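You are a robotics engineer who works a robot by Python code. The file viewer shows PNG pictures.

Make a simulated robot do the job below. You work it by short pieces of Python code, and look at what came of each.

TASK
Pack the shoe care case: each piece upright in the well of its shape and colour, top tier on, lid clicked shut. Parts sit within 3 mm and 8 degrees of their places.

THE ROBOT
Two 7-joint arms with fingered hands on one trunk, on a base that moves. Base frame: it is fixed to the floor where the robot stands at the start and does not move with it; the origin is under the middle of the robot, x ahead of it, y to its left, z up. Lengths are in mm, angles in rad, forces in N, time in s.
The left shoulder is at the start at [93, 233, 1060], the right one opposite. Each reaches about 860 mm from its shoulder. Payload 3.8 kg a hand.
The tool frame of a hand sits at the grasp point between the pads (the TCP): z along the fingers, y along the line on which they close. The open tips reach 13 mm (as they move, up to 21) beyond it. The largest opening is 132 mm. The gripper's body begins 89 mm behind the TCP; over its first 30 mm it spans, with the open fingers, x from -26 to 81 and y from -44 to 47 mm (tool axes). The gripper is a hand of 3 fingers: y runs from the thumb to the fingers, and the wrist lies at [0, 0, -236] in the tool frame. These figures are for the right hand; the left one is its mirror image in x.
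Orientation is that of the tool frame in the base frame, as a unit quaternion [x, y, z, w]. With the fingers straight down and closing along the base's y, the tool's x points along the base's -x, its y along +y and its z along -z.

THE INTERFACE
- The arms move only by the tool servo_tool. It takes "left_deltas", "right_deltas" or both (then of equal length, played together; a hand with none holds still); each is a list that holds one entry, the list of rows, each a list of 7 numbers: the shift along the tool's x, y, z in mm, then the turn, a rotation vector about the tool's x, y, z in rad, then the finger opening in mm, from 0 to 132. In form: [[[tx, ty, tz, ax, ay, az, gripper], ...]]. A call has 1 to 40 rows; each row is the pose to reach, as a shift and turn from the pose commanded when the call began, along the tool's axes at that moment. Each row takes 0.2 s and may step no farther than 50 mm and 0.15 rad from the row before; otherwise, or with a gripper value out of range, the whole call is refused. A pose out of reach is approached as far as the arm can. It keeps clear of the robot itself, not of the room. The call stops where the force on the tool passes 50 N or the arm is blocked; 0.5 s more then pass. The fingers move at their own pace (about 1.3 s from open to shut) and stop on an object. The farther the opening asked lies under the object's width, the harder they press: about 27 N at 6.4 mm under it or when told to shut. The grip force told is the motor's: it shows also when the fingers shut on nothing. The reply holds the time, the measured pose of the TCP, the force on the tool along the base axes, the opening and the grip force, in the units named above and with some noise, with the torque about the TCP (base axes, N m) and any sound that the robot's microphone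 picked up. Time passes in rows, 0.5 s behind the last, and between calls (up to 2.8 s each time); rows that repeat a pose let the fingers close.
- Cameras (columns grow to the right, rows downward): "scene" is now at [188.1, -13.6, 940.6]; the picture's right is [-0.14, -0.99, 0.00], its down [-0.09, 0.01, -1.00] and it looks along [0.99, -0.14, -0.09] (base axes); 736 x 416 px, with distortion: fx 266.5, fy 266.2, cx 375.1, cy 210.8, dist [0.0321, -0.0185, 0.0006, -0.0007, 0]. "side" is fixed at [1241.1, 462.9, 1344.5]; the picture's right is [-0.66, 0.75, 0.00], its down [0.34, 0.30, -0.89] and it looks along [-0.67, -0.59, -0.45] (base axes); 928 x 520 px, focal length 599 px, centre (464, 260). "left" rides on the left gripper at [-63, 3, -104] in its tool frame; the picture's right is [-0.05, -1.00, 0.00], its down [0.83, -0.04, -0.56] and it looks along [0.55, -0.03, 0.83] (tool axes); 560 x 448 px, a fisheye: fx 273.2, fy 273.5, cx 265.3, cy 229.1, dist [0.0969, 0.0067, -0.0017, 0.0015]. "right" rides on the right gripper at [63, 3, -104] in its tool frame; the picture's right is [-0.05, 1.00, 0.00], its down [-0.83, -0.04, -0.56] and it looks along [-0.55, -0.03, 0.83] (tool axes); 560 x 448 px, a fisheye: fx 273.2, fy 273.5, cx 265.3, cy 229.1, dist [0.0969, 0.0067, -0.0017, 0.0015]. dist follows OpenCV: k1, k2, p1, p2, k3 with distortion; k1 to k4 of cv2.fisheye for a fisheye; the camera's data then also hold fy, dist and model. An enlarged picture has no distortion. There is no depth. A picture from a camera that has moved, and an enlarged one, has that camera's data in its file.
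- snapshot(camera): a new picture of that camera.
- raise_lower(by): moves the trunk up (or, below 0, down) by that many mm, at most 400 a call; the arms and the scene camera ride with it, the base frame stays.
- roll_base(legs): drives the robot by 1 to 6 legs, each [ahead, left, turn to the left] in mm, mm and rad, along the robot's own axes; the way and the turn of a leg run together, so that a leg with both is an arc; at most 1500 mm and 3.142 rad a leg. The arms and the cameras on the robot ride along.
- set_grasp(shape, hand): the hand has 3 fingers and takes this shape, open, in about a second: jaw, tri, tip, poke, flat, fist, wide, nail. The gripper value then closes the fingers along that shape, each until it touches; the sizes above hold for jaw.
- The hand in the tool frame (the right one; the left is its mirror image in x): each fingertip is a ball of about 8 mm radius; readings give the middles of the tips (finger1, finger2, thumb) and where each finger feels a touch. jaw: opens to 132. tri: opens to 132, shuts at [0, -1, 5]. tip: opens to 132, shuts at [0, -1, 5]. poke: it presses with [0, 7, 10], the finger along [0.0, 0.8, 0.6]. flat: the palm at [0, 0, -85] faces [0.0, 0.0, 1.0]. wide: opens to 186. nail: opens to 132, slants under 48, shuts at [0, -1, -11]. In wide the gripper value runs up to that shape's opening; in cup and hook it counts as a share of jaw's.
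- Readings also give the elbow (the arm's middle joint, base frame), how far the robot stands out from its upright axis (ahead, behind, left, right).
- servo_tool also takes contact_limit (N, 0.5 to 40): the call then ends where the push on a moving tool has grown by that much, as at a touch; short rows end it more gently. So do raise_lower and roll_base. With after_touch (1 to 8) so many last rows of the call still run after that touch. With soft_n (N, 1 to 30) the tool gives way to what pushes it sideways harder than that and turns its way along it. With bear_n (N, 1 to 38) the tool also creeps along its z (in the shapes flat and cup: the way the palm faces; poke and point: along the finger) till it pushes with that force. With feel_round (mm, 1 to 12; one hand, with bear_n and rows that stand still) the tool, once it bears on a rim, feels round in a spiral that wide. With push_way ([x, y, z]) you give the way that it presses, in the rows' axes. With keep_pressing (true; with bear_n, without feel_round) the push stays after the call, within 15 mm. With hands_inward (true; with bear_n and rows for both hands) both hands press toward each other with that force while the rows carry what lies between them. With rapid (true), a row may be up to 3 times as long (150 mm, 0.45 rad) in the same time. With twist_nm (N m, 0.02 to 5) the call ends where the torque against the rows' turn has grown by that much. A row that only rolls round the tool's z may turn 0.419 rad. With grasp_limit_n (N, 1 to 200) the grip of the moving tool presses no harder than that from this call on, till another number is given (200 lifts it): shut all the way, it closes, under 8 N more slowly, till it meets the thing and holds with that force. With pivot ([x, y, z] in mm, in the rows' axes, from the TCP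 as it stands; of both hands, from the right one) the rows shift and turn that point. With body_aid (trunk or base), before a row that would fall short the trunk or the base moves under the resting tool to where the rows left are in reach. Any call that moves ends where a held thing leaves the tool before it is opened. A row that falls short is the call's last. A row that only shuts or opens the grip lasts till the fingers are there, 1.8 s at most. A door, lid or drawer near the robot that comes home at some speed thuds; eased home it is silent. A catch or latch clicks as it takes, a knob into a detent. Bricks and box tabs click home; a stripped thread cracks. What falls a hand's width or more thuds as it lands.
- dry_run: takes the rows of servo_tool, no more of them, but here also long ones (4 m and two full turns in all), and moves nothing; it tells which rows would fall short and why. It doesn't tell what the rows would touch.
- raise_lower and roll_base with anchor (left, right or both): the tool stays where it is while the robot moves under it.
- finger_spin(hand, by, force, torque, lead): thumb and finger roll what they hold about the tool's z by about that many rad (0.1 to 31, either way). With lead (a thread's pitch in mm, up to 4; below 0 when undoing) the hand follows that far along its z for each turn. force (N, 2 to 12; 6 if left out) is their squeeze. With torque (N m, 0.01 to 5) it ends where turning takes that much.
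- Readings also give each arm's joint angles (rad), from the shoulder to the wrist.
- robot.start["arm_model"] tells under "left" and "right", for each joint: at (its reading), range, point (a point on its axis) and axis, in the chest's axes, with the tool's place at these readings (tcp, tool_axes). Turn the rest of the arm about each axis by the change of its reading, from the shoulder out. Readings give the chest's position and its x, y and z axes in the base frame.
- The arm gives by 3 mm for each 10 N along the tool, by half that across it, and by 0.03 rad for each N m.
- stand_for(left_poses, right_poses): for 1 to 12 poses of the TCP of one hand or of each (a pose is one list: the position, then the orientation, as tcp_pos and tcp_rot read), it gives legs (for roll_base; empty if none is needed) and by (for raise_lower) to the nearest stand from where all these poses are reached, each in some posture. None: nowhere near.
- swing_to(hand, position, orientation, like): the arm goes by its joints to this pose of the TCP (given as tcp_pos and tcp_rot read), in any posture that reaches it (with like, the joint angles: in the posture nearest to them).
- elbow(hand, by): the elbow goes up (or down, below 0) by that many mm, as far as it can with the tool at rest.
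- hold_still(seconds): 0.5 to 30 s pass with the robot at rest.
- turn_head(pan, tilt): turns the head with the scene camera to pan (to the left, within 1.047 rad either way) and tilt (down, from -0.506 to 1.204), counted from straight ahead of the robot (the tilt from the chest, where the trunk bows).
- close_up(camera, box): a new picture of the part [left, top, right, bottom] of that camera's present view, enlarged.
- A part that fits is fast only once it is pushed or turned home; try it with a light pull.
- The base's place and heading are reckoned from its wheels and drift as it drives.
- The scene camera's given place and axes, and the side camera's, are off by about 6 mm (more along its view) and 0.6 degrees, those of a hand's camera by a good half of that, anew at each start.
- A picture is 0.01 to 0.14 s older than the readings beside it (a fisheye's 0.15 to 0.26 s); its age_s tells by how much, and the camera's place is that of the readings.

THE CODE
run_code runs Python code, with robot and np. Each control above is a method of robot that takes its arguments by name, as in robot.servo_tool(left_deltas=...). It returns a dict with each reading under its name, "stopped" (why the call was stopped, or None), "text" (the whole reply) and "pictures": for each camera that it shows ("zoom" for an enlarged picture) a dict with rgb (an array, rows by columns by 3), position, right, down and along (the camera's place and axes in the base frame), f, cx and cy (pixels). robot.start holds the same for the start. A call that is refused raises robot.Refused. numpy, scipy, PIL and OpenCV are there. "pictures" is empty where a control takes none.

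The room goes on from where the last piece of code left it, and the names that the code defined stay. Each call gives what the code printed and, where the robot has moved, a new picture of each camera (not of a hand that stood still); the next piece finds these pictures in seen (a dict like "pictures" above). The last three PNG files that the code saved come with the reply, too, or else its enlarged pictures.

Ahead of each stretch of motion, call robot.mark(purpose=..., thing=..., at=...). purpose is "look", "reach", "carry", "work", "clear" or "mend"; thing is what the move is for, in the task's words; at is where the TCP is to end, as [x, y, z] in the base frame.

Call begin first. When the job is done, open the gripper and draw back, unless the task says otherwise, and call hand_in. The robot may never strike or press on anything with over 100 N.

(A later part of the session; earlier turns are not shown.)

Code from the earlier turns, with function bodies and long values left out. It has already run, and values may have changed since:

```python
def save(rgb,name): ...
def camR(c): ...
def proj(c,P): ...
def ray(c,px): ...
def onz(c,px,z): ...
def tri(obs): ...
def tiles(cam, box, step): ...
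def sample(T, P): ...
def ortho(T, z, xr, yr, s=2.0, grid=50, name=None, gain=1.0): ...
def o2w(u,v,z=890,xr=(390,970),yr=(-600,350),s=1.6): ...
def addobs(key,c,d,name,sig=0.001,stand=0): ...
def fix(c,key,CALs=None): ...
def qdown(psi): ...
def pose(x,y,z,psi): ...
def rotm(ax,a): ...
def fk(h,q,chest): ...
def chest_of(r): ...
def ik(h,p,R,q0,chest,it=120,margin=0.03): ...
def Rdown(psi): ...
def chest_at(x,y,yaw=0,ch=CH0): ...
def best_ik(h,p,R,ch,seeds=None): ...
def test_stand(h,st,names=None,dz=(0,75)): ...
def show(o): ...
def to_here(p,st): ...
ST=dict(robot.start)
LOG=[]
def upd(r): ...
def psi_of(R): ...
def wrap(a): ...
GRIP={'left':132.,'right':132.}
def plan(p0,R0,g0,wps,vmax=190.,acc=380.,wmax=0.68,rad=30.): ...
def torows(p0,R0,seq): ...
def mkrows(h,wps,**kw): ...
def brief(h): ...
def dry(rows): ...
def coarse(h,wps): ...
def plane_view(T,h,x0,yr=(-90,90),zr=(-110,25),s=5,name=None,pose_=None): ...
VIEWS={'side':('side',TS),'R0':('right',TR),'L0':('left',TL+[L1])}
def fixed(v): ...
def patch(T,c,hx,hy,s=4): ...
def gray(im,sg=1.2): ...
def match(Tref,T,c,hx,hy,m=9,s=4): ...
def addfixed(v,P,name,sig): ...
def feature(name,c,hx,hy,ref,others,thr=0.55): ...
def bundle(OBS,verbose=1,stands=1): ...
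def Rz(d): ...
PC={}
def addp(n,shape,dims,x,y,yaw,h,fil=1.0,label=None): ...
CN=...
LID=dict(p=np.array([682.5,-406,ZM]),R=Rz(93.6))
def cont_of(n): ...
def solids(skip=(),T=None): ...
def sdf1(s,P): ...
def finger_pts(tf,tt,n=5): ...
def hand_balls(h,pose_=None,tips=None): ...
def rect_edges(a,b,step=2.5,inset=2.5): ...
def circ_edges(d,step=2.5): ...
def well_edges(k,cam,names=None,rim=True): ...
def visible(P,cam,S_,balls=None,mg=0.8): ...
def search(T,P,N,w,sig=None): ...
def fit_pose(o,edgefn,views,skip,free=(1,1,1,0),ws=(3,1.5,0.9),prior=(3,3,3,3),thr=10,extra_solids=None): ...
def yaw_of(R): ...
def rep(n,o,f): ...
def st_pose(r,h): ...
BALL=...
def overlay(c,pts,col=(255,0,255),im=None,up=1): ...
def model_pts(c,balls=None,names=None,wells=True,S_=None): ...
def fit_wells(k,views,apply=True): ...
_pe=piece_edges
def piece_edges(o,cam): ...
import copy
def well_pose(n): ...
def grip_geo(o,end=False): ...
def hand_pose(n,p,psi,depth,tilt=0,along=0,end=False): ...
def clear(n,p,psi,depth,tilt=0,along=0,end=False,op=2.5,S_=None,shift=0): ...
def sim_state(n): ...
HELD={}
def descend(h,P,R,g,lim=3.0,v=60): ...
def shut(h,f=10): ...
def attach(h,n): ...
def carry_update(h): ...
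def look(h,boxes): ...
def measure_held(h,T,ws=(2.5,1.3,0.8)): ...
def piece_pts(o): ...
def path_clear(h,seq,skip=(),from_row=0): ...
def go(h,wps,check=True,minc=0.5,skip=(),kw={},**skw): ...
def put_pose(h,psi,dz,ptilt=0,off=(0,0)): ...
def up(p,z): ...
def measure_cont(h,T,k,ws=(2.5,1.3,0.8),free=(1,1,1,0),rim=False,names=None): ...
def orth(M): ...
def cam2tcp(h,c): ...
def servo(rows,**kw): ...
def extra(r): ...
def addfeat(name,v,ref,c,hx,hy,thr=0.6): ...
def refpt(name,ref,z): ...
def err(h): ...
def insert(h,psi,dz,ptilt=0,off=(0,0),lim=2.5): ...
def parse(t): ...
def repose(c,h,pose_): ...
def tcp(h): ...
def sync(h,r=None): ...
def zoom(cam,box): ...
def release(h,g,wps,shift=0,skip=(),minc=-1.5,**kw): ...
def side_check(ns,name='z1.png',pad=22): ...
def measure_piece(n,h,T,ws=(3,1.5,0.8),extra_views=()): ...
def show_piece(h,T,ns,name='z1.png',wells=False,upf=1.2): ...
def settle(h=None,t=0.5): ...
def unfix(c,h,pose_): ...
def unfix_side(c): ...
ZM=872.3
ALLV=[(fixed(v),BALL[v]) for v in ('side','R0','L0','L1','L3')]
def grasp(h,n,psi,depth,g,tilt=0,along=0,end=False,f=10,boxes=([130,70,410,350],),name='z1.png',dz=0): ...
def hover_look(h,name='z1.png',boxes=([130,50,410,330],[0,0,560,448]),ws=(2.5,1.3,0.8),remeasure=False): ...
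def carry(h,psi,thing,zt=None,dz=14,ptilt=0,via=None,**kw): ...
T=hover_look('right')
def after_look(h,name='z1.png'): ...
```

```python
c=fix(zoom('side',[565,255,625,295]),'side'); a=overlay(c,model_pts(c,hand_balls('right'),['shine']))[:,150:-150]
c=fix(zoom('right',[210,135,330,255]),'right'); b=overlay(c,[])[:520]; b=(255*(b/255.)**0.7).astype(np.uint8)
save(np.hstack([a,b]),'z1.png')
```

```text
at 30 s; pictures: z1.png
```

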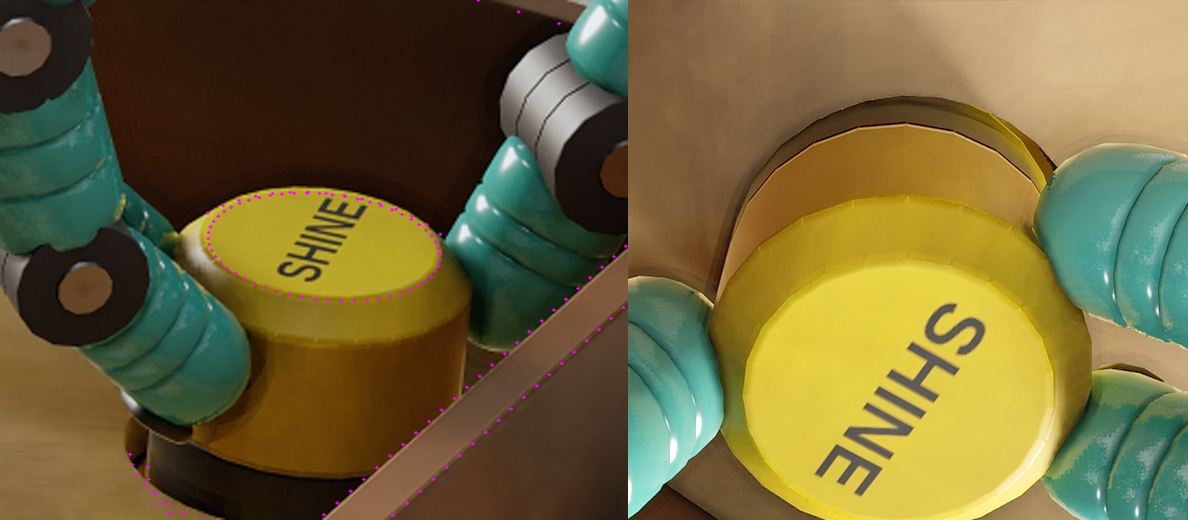

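```python
def nudge(h,dz,lim=2.5,off=(0,0)):
    e=err(h); n=HELD[h]['n']; wp,wR=well_pose(n); p0,R0=tcp(h); p1=p0-wR@[e[0]-off[0],e[1]-off[1],0]; d=e[2]-dz; k=max(1,int(np.ceil(d/2.5)))
    seq=[(p1,R0,GRIP[h])]+[(p1-[0,0,d*i/k],R0,GRIP[h]) for i in range(1,k+1)]
    r=servo({h:torows(p0,R0,seq)},contact_limit=lim); err(h); return r
r=nudge('right',-1); settle('right'); after_look('right')
```

```text
piece - well [-0.13, 1.19, 3.39] yaw -48.90
right t=31.2 [492.7  78.4 908.5] psi -130.82 tilt 0.67 F [-1.2, 0.6, 0.6] w 29.3 gf 10.1 tips [[12.0, 22.1, 5.2], [-12.8, 22.2, 4.4], [-0.3, -22.1, 4.1]] q [2.21, 0.49, -1.26, 1.38, -1.42, 1.67, -1.04] stop: stopped in row 3 (right hand): the force on the tool changed by as much as was asked; the commanded pose now lies on the row's line, as far along as the tool got
   | right_touch: [[9.4, 16.7, 4.8], [-8.7, 17.3, 5.0], [-0.1, -16.6, 3.9]]
   | stopped in row 3 (right hand): the force on the tool changed by as much as was asked; the commanded pose now lies on the row's line, as far along as the tool got
  piece - well [0.22, -0.94, 3.39] yaw -48.90
right t=31.7 [492.7  78.5 908.5] psi -130.82 tilt 0.67 F [0.7, -1.4, 1.5] w 29.3 gf 10.5 tips [[12.0, 22.1, 5.2], [-12.8, 22.2, 4.4], [-0.3, -22.1, 4.1]] q [2.21, 0.49, -1.26, 1.38, -1.42, 1.67, -1.04] stop: None
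case    [552.9 -21.7 872.3] yaw 3.96 d [0.06, -0.14, 0.01, 0.0] n 294 med 0.11 bias 0.08 sd [0.05, 0.07, 0.04]
  piece - well [0.2, -0.69, 3.39] yaw -48.91
at 32 s; pictures: scene, side, z1.png
```

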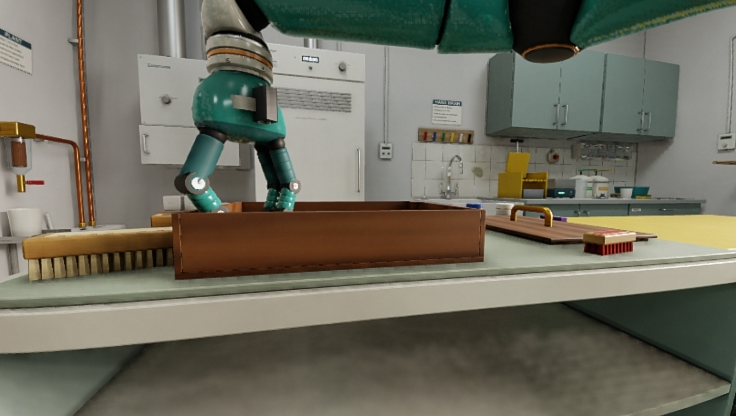

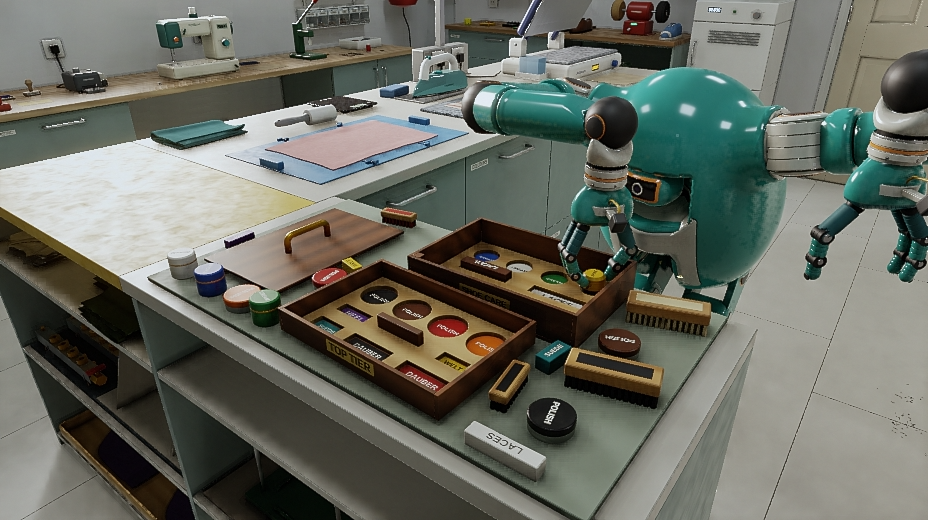

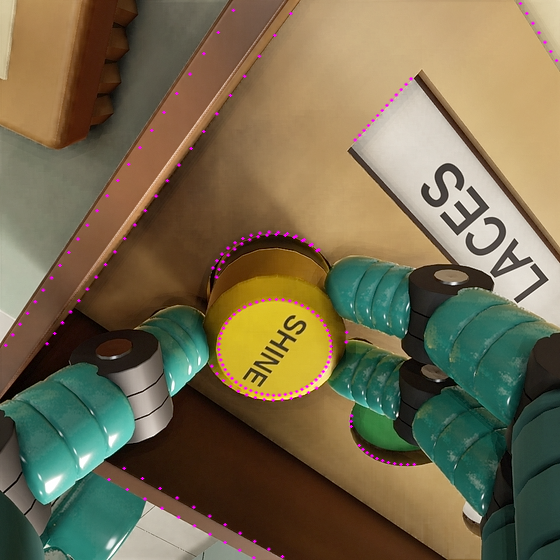

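```python
dZ=ZM-870.0; ZM=870.0; ZF=876.0; ZI=882.1
for o in list(CN.values())+[LID]: o['p'][2]=ZM
for k in CN: CN[k]['H']+=dZ
CN['case']['H']+=0.5
for n,o in PC.items(): o['h']+=dZ; o['p'][2]=ZF if o.get('placed') else ZM
HELD['right']['p'][2]+=dZ
_pe0=_pe
def _pe(o,cam):
    t=dict(o); t['h']=o['h']-dZ; t['p']=o['p']+o['R']@[0,0,dZ]; E=_pe0(t,cam); E[:,2]+=dZ; return E
def solids(skip=(),T=None):
    S_=[]
    def box(o,c,hs,n): S_.append(('box',o['p']+o['R']@np.array(c,float),o['R'],np.array(hs,float),n))
    for k,o in CN.items():
        if k in skip: continue
        H=o['H']; zc=H/2
        for s in(-1,1): box(o,(s*97,0,zc),(3,150,zc),k+'wall'); box(o,(0,s*147,zc),(100,3,zc),k+'wall')
        box(o,(0,0,(ZI-ZM)/2),(94,144,(ZI-ZM)/2),k+'insert')
        if k=='case': box(o,(87,-137,zc),(7,7,zc),'post')
        else: box(o,(10.5,0,16.7),(5.3,39.5,16.7),'handle')
    if 'lid' not in skip: box(LID,(0,0,5),(100,150,5),'lid'); box(LID,(0,0,26),(5,50,16),'lidhandle')
    for n,o in PC.items():
        if n in skip: continue
        c=o['p']+o['R']@[0,0,o['h']/2]; S_.append((o['shape'],c,o['R'],np.array([o['dims'][0]/2,o['dims'][1]/2,o['h']/2]),n))
    S_.append(('box',np.array([670,-140,ZM-20]),Rz(4.1),np.array([250,420,20.]),'mat'))
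    return S_
print({n:round(o['h'],1) for n,o in PC.items()})
p0,R0=tcp('right')
robot.mark(purpose="clear",thing="yellow shine",at=[457,-211,985])
release('right',37,[(up(p0,975),None,None),((457,-211,985),Rdown(130),36)])
side_check(['shine','blace'])
```

```text
{'blace': 20.3, 'wlace': 20.3, 'cbrush': 35.8, 'bbrush': 35.8, 'bdaub': 25.3, 'rdaub': 25.3, 'suede': 22.3, 'welt': 17.9, 'heel': 18.3, 'brpol': 22.0, 'blpol': 22.0, 'red': 22.0, 'orange': 22.0, 'green': 40.8, 'blue': 40.8, 'white': 40.8, 'shine': 35.6}
rows 18 clear {'hand': (4.4, 'casewall', 0)}
right t=36.4 [ 455.  -211.1  984.7] psi 129.84 tilt 0.36 F [0.8, -0.2, -0.2] w 36.9 gf 0.0 tips [[12.4, 26.6, 5.2], [-12.4, 25.8, 4.1], [-0.1, -27.7, 3.5]] q [2.24, 1.4, -1.25, 1.96, -1.18, 1.73, 0.42] stop: None
at 36 s; pictures: scene, right, side, z1.png
```

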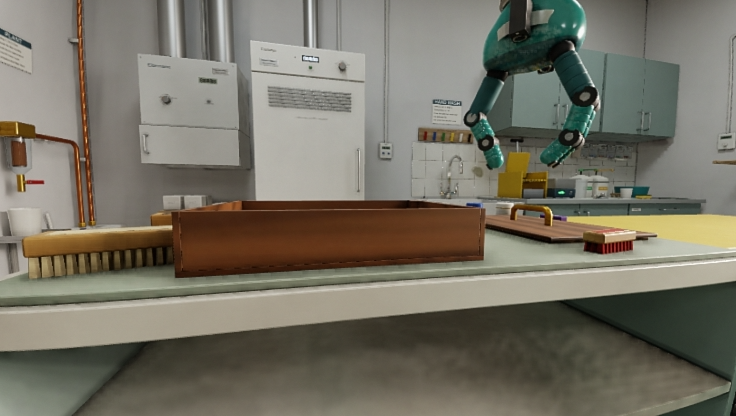

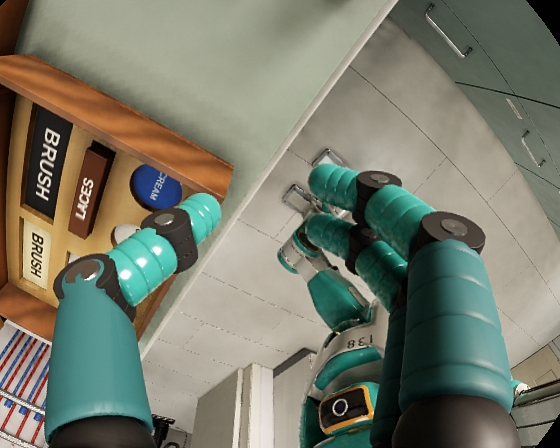

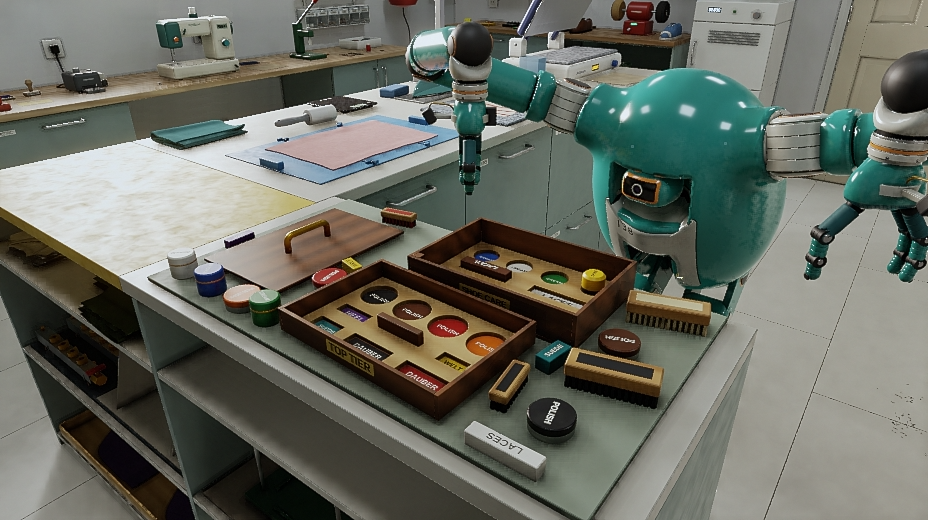

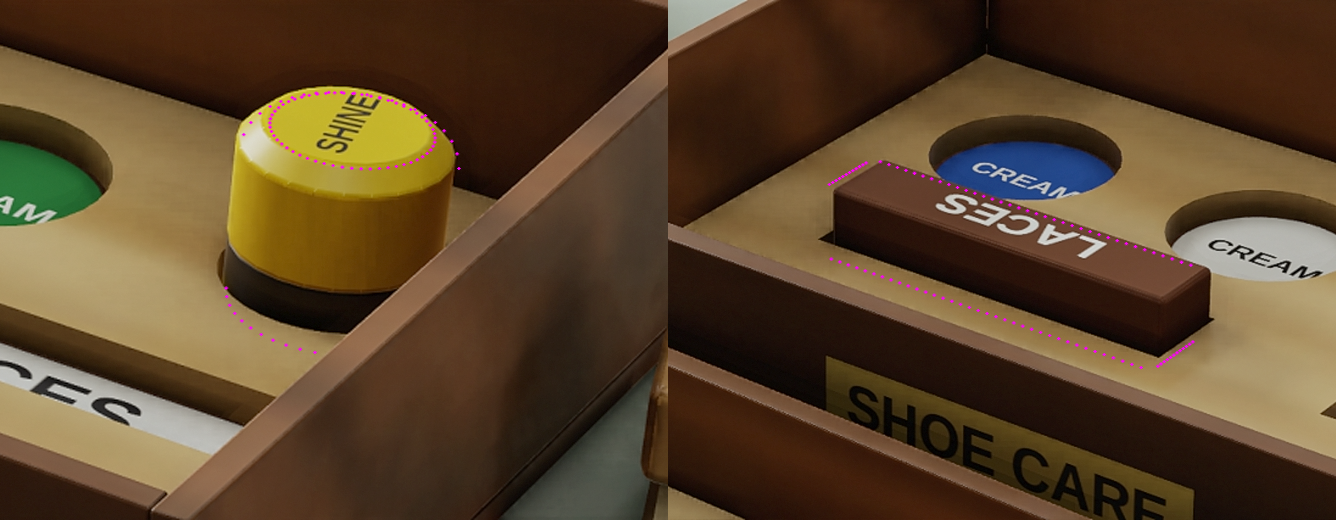

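```python
def roll_to(x,y,yaw_deg,**kw):
    bx,by,bh=ST['robot x, y, heading']; th=np.radians(yaw_deg)-bh; D=rotm([0,0,1],-bh-th/2)@np.array([x-bx,y-by,0])/np.sinc(th/2/np.pi)
    r=upd(robot.roll_base(legs=[[float(D[0]),float(D[1]),float(th)]],**kw)); LOG.append(r['text'])
    print(ST['robot x, y, heading'],ST['chest position'],ST['stopped']); brief('left'); brief('right'); extra(r); return r
robot.mark(purpose="reach",thing="black brush",at=[677,211,985])
roll_to(160,15,-25); settle()
TLb=look('left',([130,50,410,330],[0,0,560,448])); TRb=look('right',([130,50,410,330],[0,0,560,448]))
save(np.hstack([overlay(TLb[1],model_pts(TLb[1],hand_balls('left')),up=1.5),overlay(TRb[1],model_pts(TRb[1],hand_balls('right')),up=1.5)]),'z1.png')
```

```text
[137.3, 17.6, -0.342] [178.6, 1.2, 1047.6] stopped in leg 1: the robot was blocked (the scanner: something stands in the base's way); the commanded pose is now the measured one
left t=42.4 [628.7 261.1 984.1] psi 23.79 tilt 0.23 F [-0.2, 0.5, 0.9] w 100.2 gf 0.1 tips [[-11.7, 58.0, 5.9], [11.9, 57.8, 4.9], [-0.2, -58.7, 3.6]] q [2.18, 1.98, -1.29, 2.06, -1.16, 1.78, -0.19] stop: stopped in leg 1: the robot was blocked (the scanner: something stands in the base's way); the commanded pose is now the measured one
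right t=42.4 [ 492.2 -334.6  984.3] psi 110.36 tilt 0.36 F [0.5, 0.4, -0.6] w 36.9 gf 0.1 tips [[12.4, 26.6, 5.2], [-12.4, 25.8, 4.1], [-0.1, -27.7, 3.5]] q [2.24, 1.39, -1.25, 1.96, -1.18, 1.74, 0.42] stop: stopped in leg 1: the robot was blocked (the scanner: something stands in the base's way); the commanded pose is now the measured one
   | stops so far: 1
   | stopped in leg 1: the robot was blocked (the scanner: something stands in the base's way); the commanded pose is now the measured one
at 43 s; pictures: scene, right, left, side, z1.png
```

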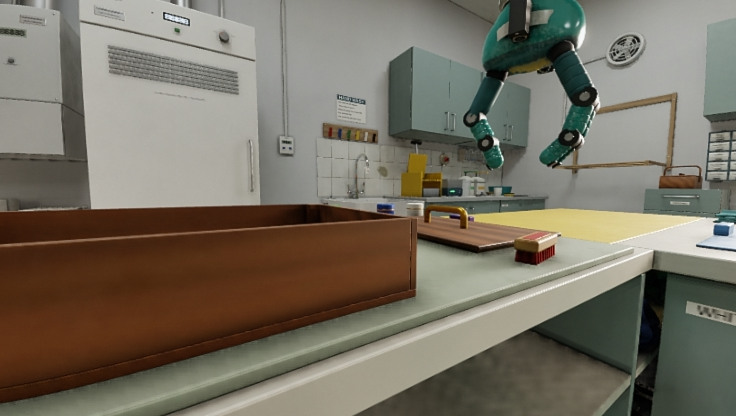

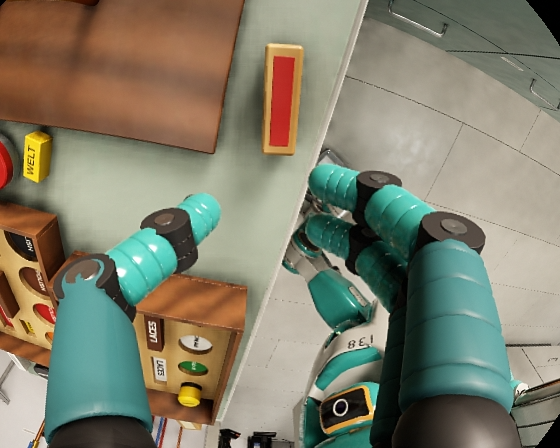

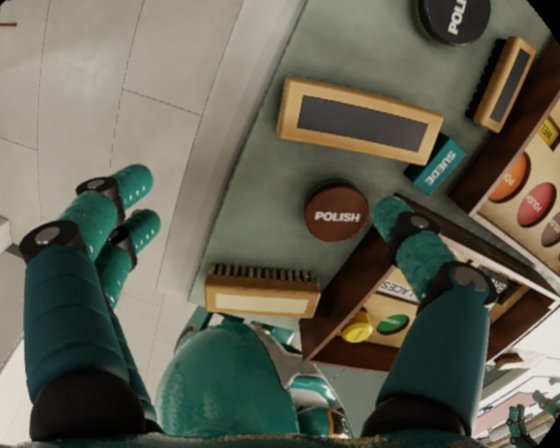

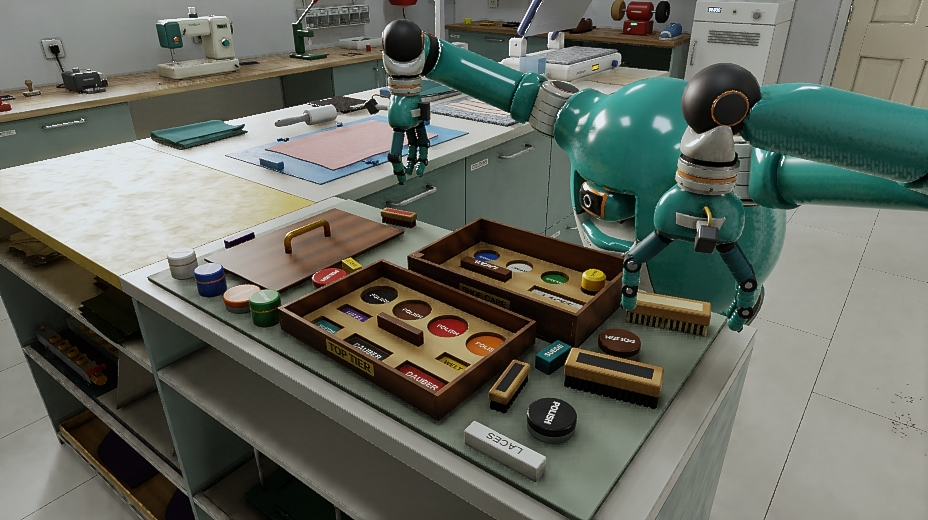

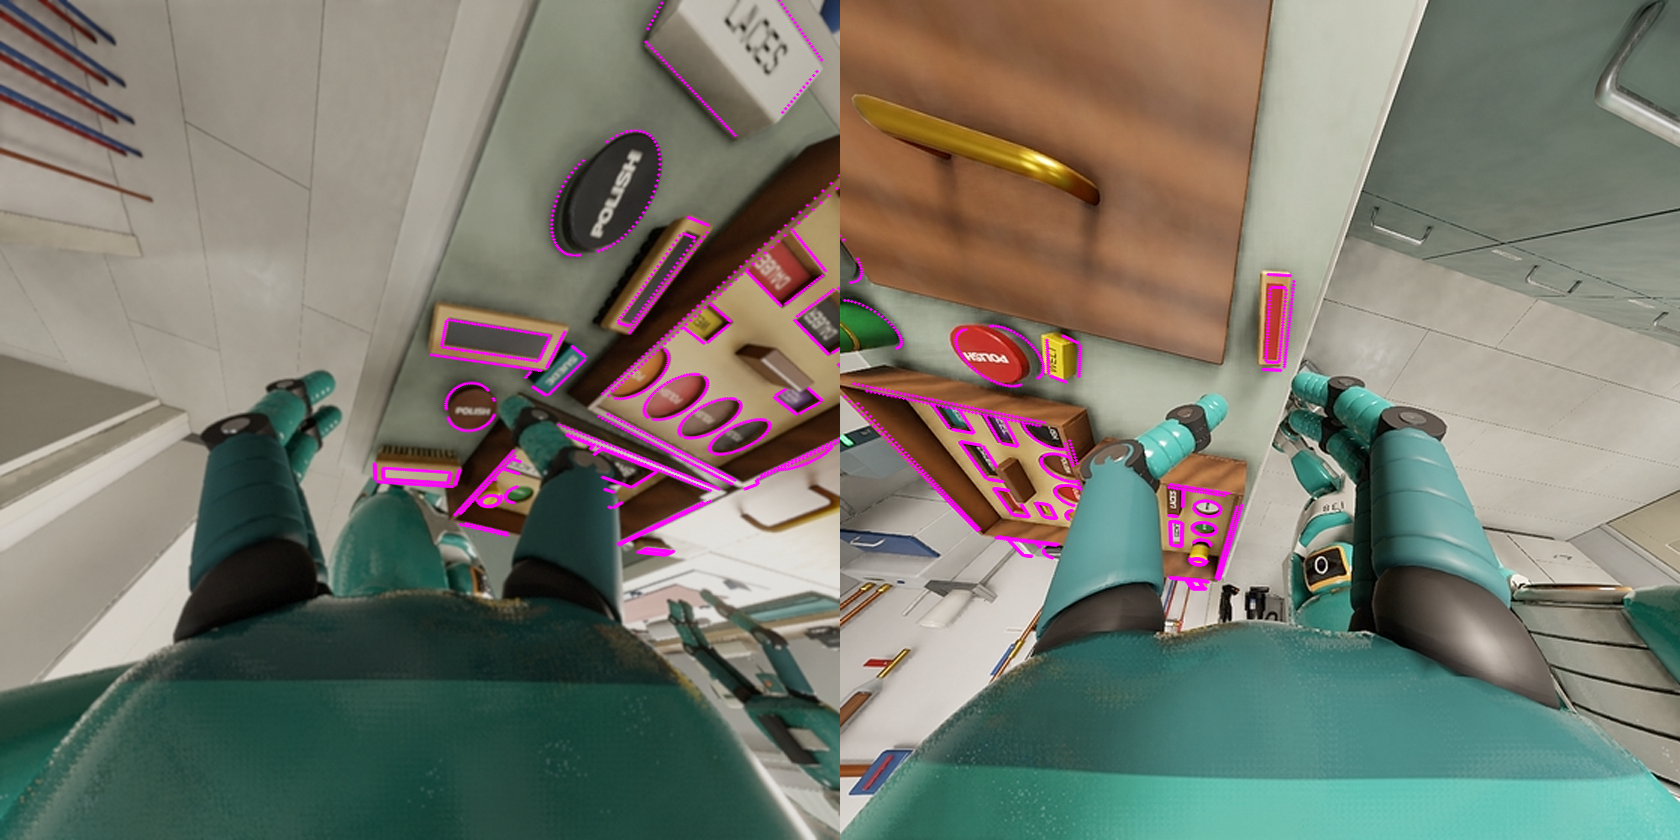

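```python
WT=dict(p=np.zeros(3),R=np.eye(3))   # start frame -> reckoned frame
_fix=fix
def fix(c,key,CALs=None):
    d=_fix(c,key,CALs)
    if key=='side':
        d['position']=WT['R']@d['position']+WT['p']
        for k in('right','down','along'): d[k]=WT['R']@d[k]
    return d
def move_world(c,d):
    Q=Rz(d[2]); t=c+[d[0],d[1],0]-Q@c
    for o in list(CN.values())+[LID,WT]+[o for n,o in PC.items() if n not in [H['n'] for H in HELD.values()]]: o['p']=Q@o['p']+t; o['R']=Q@o['R']
def register(views,ws=(6,4,2.5,1.5,0.9),c=(650,-100,0)):
    c=np.array(c,float); tot=np.zeros(3); held=[H['n'] for H in HELD.values()]
    for w in ws:
        def ef(cam):
            out=[]
            for k,o in CN.items():
                E=well_edges(k,cam)[0]; out.append(np.c_[o['p']+E[:,:3]@o['R'].T-c,E[:,3:]@o['R'].T])
            for n,o in PC.items():
                if n in held or o.get('placed'): continue
                E=piece_edges(o,cam); P=o['p']+E[:,:3]@o['R'].T; v=visible(P,cam,solids((n,))); out.append(np.c_[P-c,E[:,3:]@o['R'].T][v])
            out=np.vstack(out); return out[np.linalg.norm(out[:,:3]+c-cam,axis=1)<380]
        t=dict(p=c.copy(),R=np.eye(3)); f=fit_pose(t,ef,views,[n for n in PC if not PC[n].get('placed')],ws=(w,),prior=(8,8,2,1)); move_world(c,f['d']); tot+=f['d'][:3]
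    print('register',tot.round(2).tolist(),'n',f['n'],'med %.2f'%f['med'])
TLb=look('left',([250,40,470,260],[340,130,560,350],[340,0,560,200],[180,150,420,390])); TRb=look('right',([180,20,380,220],[0,100,200,300],[80,250,280,448],[0,220,180,400]))
register([(TLb,hand_balls('left')),(TRb,hand_balls('right'))])
for nm,T_,h in(('L',TLb,'left'),('R',TRb,'right')):
    for k in CN:
        t=copy.deepcopy(CN[k]); f=fit_pose(t,lambda cam:well_edges(k,cam)[0],[(T_,hand_balls(h))],(),ws=(1.5,0.9),prior=(3,3,0.3,1)); rep(nm+k,t,f)
for n in('bbrush','suede','brpol','blpol','bdaub'): measure_piece(n,'left',TLb,ws=(1.5,0.9))
save(np.hstack([overlay(TLb[0],model_pts(TLb[0],hand_balls('left')),up=1.2),overlay(TRb[1],model_pts(TRb[1],hand_balls('right')),up=1.2)]),'z1.png')
```

```text
register [0.45, -1.11, -0.24] n 1278 med 0.25
Lcase   [552.6 -22.3 870. ] yaw 3.73 d [-1.06, 0.12, 0.01, 0.0] n 309 med 0.20 bias 0.04 sd [0.06, 0.08, 0.04]
Ltier   [770.3 -59.9 870. ] yaw 1.55 d [0.51, 0.35, 0.2, 0.0] n 426 med 0.23 bias 0.01 sd [0.05, 0.08, 0.03]
Rcase   [553.3 -22.  870. ] yaw 3.96 d [-0.38, 0.39, 0.25, 0.0] n 364 med 0.27 bias 0.22 sd [0.05, 0.12, 0.04]
Rtier   [770.3 -59.4 870. ] yaw 1.66 d [0.54, 0.82, 0.31, 0.0] n 328 med 0.28 bias -0.08 sd [0.12, 0.1, 0.07]
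bbrush  [678.5 209.9 870. ] yaw 18.18 d [-0.06, -0.11, 0.01, 0.0] n 166 med 0.17 bias 0.07 sd [0.06, 0.08, 0.11]
suede   [683.  127.5 870. ] yaw 85.49 d [0.72, 0.06, -1.05, 0.0] n 51 med 0.21 bias -0.17 sd [0.13, 0.16, 0.6]
brpol   [604.4 180.  870. ] yaw -0.24 d [0.45, 0.33, 0.0, 0.0] n 60 med 0.26 bias 0.24 sd [0.13, 0.16]
blpol   [784.9 192.5 870. ] yaw -0.24 d [-1.5, 0.38, 0.0, 0.0] n 65 med 0.14 bias 0.09 sd [0.11, 0.13]
bdaub   [769.  120.2 870. ] yaw 103.06 d [0.79, -0.03, 0.11, 0.0] n 104 med 0.07 bias -0.07 sd [0.14, 0.09, 0.27]
at 43 s; pictures: z1.png
```

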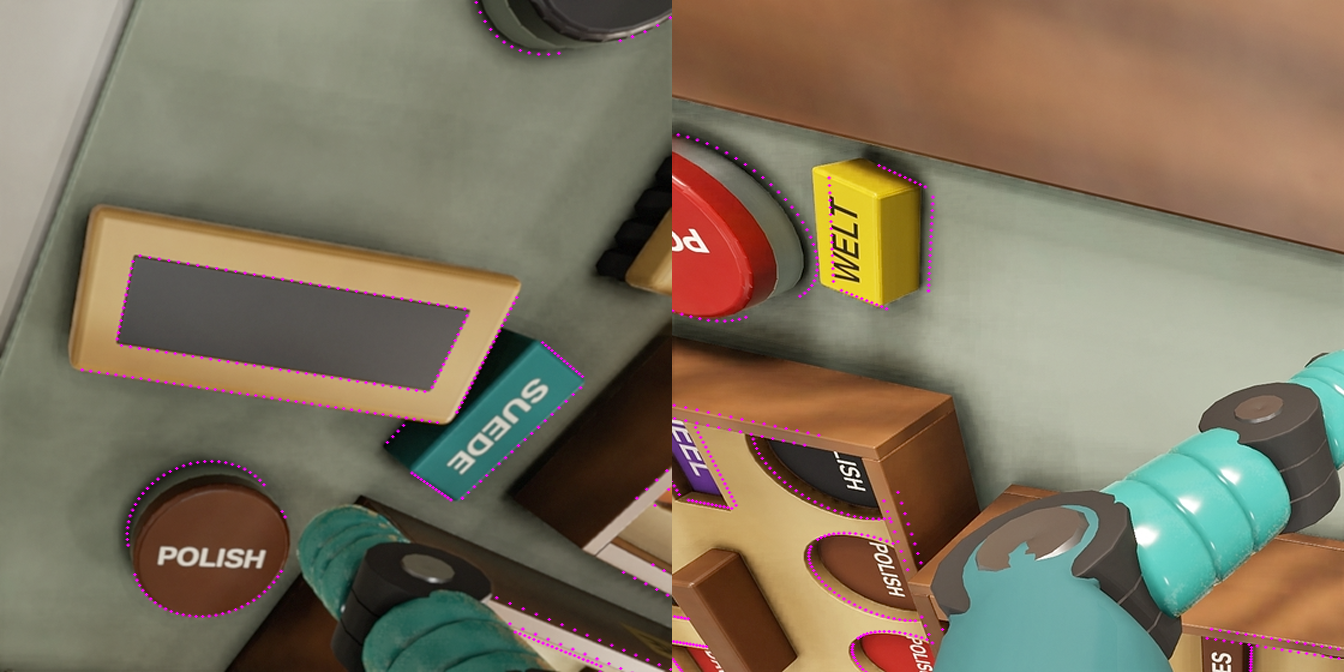

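```python
def approach(h,n,psi,depth,g,thing,tilt=0,along=0,end=False,hov=24,zt=None,pre=None):
    o=PC[n]; P,R=hand_pose(n,o['p'],psi,depth,tilt,along,end); robot.mark(purpose="reach",thing=thing,at=P.tolist())
    z=o['p'][2]+o['h']+hov; return [(up(P,zt or max(z+28,958)),R,g),(up(P,z),None,None)]
def pre_look(h,n,others=(),boxes=([130,50,410,330],),name='z1.png',ws=(3,1.5,0.8)):
    settle(h); T=look(h,boxes); measure_piece(n,h,T,ws=ws); show_piece(h,T,[n]+list(others),name); return T
o=PC['bbrush']; wp,wR=well_pose('bbrush')
for d in(4,5,6): print(clear('bbrush',o['p'],18.2,d,end=True,op=4.5),clear('bbrush',wp,3.7,d,end=True,op=3))
go('left',approach('left','bbrush',18.2,5,124,'black brush',end=True,zt=968))
T=pre_look('left','bbrush',['suede'],boxes=([90,20,450,380],))
```

```text
{'f': (65.6, 'brpol'), 't': (2.9, 'suede'), 'fZ': (23.6, 'mat'), 'tZ': (23.6, 'mat')} {'f': (18.6, 'casewall'), 't': (5.9, 'casewall'), 'fZ': (17.5, 'caseinsert'), 'tZ': (17.5, 'caseinsert')}
{'f': (65.5, 'brpol'), 't': (2.0, 'suede'), 'fZ': (22.6, 'mat'), 'tZ': (22.6, 'mat')} {'f': (18.6, 'casewall'), 't': (5.9, 'casewall'), 'fZ': (16.5, 'caseinsert'), 'tZ': (16.5, 'caseinsert')}
{'f': (65.4, 'brpol'), 't': (1.2, 'suede'), 'fZ': (21.6, 'mat'), 'tZ': (21.6, 'mat')} {'f': (18.6, 'casewall'), 't': (5.9, 'casewall'), 'fZ': (15.5, 'caseinsert'), 'tZ': (15.5, 'caseinsert')}
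rows 6 clear {'hand': (15.0, 'bbrush', 5)}
left t=44.6 [680.9 210.7 929.4] psi 18.64 tilt 0.26 F [-0.1, 0.0, 0.4] w 123.8 gf 0.1 tips [[-11.6, 70.4, 5.5], [11.9, 70.2, 6.3], [-0.2, -71.4, 3.6]] q [2.05, 1.78, -1.33, 1.97, -1.27, 1.62, -0.23] stop: None
   | stops so far: 1
left t=45.1 [680.8 210.7 929.2] psi 18.64 tilt 0.23 F [0.2, -0.3, 0.8] w 123.8 gf 0.1 tips [[-11.6, 70.4, 5.5], [11.9, 70.2, 6.3], [-0.2, -71.4, 3.6]] q [2.05, 1.78, -1.33, 1.97, -1.27, 1.62, -0.23] stop: None
bbrush  [681.5 211.  870. ] yaw 18.37 d [2.92, 1.09, 0.18, 0.0] n 183 med 0.14 bias -0.04 sd [0.07, 0.09, 0.12]
at 45 s; pictures: scene, left, side, z1.png
```

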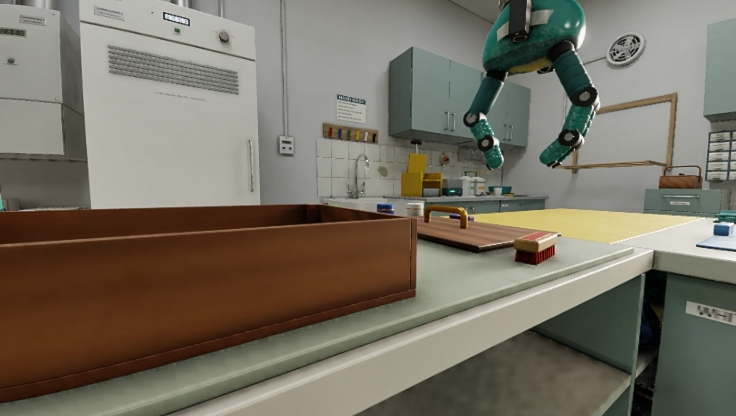

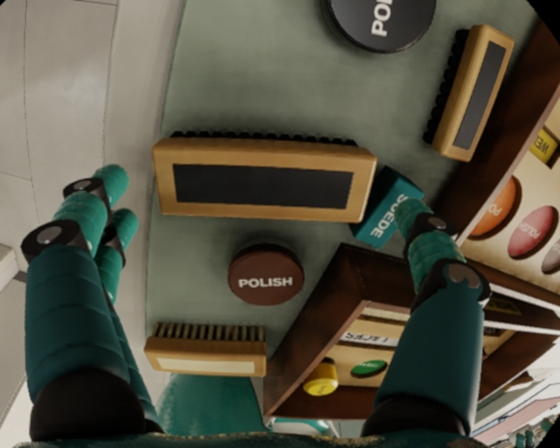

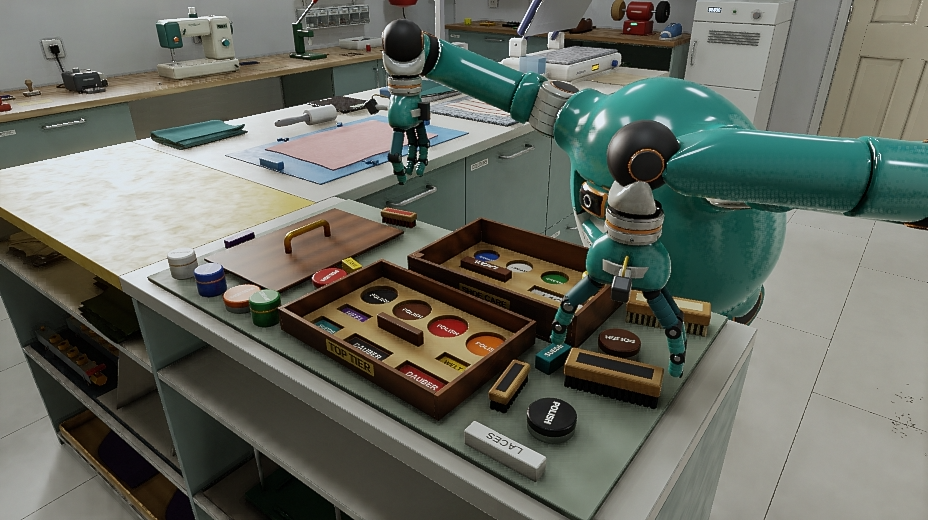

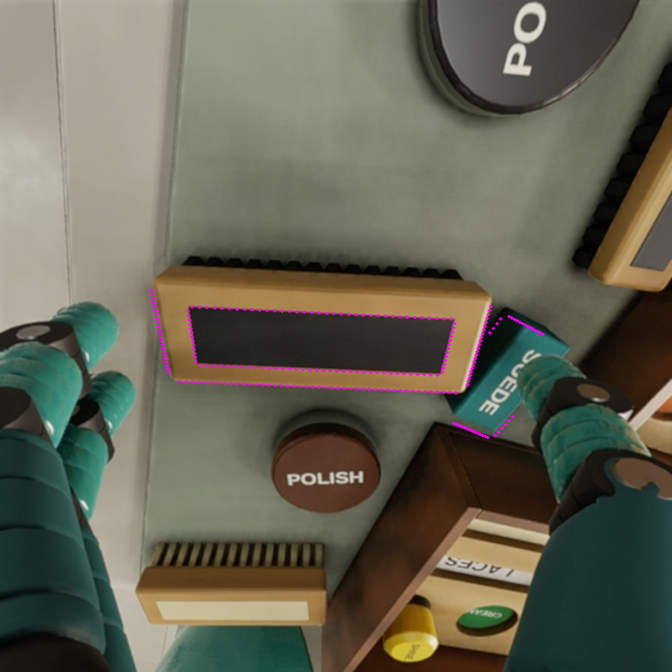

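```python
PC['suede']['p'][:2]+=(2.9,1.1)
T=grasp('left','bbrush',yaw_of(PC['bbrush']['R']),4.8,124,end=True,f=12,boxes=([80,20,460,400],))
```

```text
target [681.3 211.4 906. ] {'f': (67.9, 'brpol'), 't': (2.0, 'suede'), 'fZ': (22.8, 'mat'), 'tZ': (22.8, 'mat')}
left t=46.5 [681.8 211.6 906.3] psi 18.06 tilt 0.32 F [-0.6, -1.0, 1.6] w 123.8 gf 0.0 tips [[-11.6, 70.4, 5.5], [11.9, 70.2, 6.3], [-0.2, -71.4, 3.6]] q [2.0, 1.77, -1.35, 1.99, -1.31, 1.57, -0.23] stop: None
   | stops so far: 1
left t=48.0 [681.4 209.6 905.4] psi 18.19 tilt 0.36 F [-0.4, -0.7, 1.2] w 111.5 gf 11.7 tips [[-12.3, 62.1, 5.3], [11.7, 62.4, 5.6], [-0.3, -64.8, 4.8]] q [2.0, 1.78, -1.35, 1.99, -1.3, 1.56, -0.23] stop: None
   | left_touch: [[-12.0, 57.4, 6.8], [12.2, 57.2, 7.0], [-0.1, -57.2, 7.1]]
   | stops so far: 1
bbrush  [681.7 209.3 870. ] yaw 18.31 d [0.23, -1.72, -0.06, 0.0] n 141 med 0.30 bias -0.27 sd [0.08, 0.12, 0.15]
  in tool [-0.0, -0.27, 35.4] rel yaw -0.12
at 48 s; pictures: scene, left, side, z1.png
```

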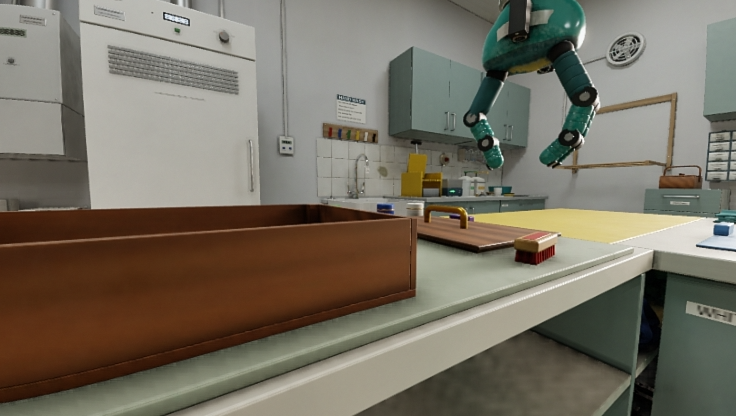

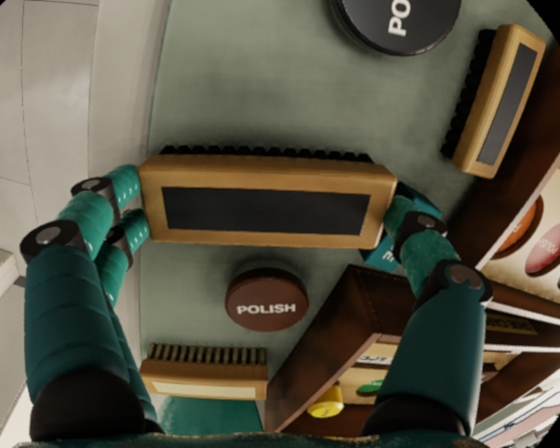

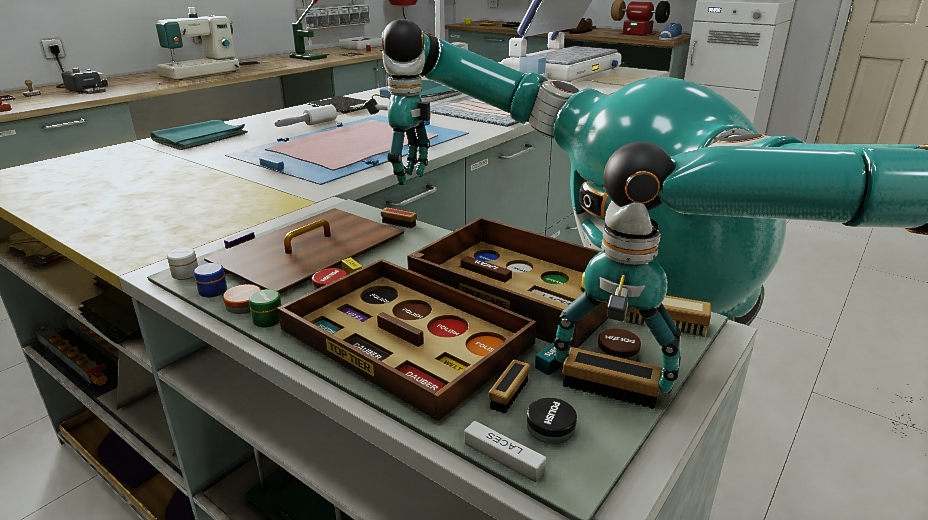

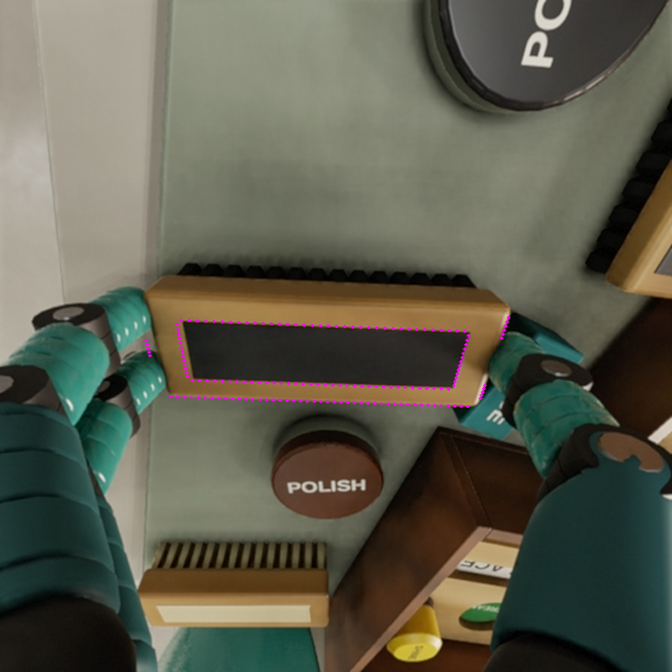

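```python
def measure_held(h,T,ws=(2.5,1.3,0.8),zfree=False):
    carry_update(h); n=HELD[h]['n']; o=PC[n]
    f=fit_pose(o,lambda cam:piece_edges(o,cam),[(T,hand_balls(h))],(n,),free=(1,1,o['shape']=='box',zfree),ws=ws,prior=(3,3,3,1)); rep(n,o,f); attach(h,n)
    print('  in tool',HELD[h]['p'].round(2).tolist(),'rel yaw %.2f'%wrap(psi_of(tcp(h)[1])-yaw_of(o['R']))); return f
def extra(r):
    for l in r['text'].split('\n'):
        k=l.split(':')[0]
        if not any(k.startswith(a) for a in ('left_','right_','clock','trunk travel','robot x','stands out','chest','head pan','left joints','right joints','stops so far','stopped in')) or 'touch' in k: print('   |',l)
def brief(h):
    p,R=tcp(h); tilt=np.degrees(np.arccos(min(1,-R[2,2]))); s=ST.get('stopped')
    print(h,'t=%.1f'%ST['clock'],p,'psi %.2f tilt %.2f'%(psi_of(R),tilt),'F',ST[h+'_contact_force'],'w',ST[h+'_width'],'gf',ST[h+'_finger_force'],'q',np.round(ST[h+'_joint angles'],1).tolist(),('STOP: '+s[:90]) if s else '')
measure_held('left',T,ws=(1.5,0.8),zfree=True)
carry('left',3.7,'black brush'); T=hover_look('left',boxes=([60,0,480,420],[0,0,560,448]),ws=(4,2.5,1.3,0.8))
```

```text
bbrush  [681.1 208.5 868.8] yaw 18.33 d [-0.56, -0.79, 0.03, -1.15] n 142 med 0.10 bias -0.08 sd [0.16, 0.22, 0.13, 0.32]
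  in tool [0.78, -0.84, 36.55] rel yaw -0.15
rows 14 clear {'hand': (5.0, 'suede', 0), 'piece': (7.2, 'suede', 0)}
left t=49.2 [679.4 210.4 943.1] psi 18.19 tilt 0.34 F [-0.5, 0.8, -0.1] w 78.6 gf 0.1 q [2.0, 1.8, -1.3, 2.0, -1.3, 1.7, -0.2] STOP: stopped in row 4 (left hand): the held thing left the tool; the commanded pose is now the 
left t=49.9 [680.  210.8 943.9] psi 18.19 tilt 0.41 F [-0.3, 0.3, -0.1] w 62.7 gf 0.1 q [2.0, 1.8, -1.3, 2.0, -1.3, 1.7, -0.2] 
case    [556.6 -22.2 870. ] yaw 3.75 d [2.91, 0.14, 0.04, 0.0] n 68 med 0.23 bias -0.05 sd [0.14, 0.35, 0.09]
  piece - well [83.48, 285.59, 31.34] yaw 14.59
at 50 s; pictures: scene, left, side, z1.png
```

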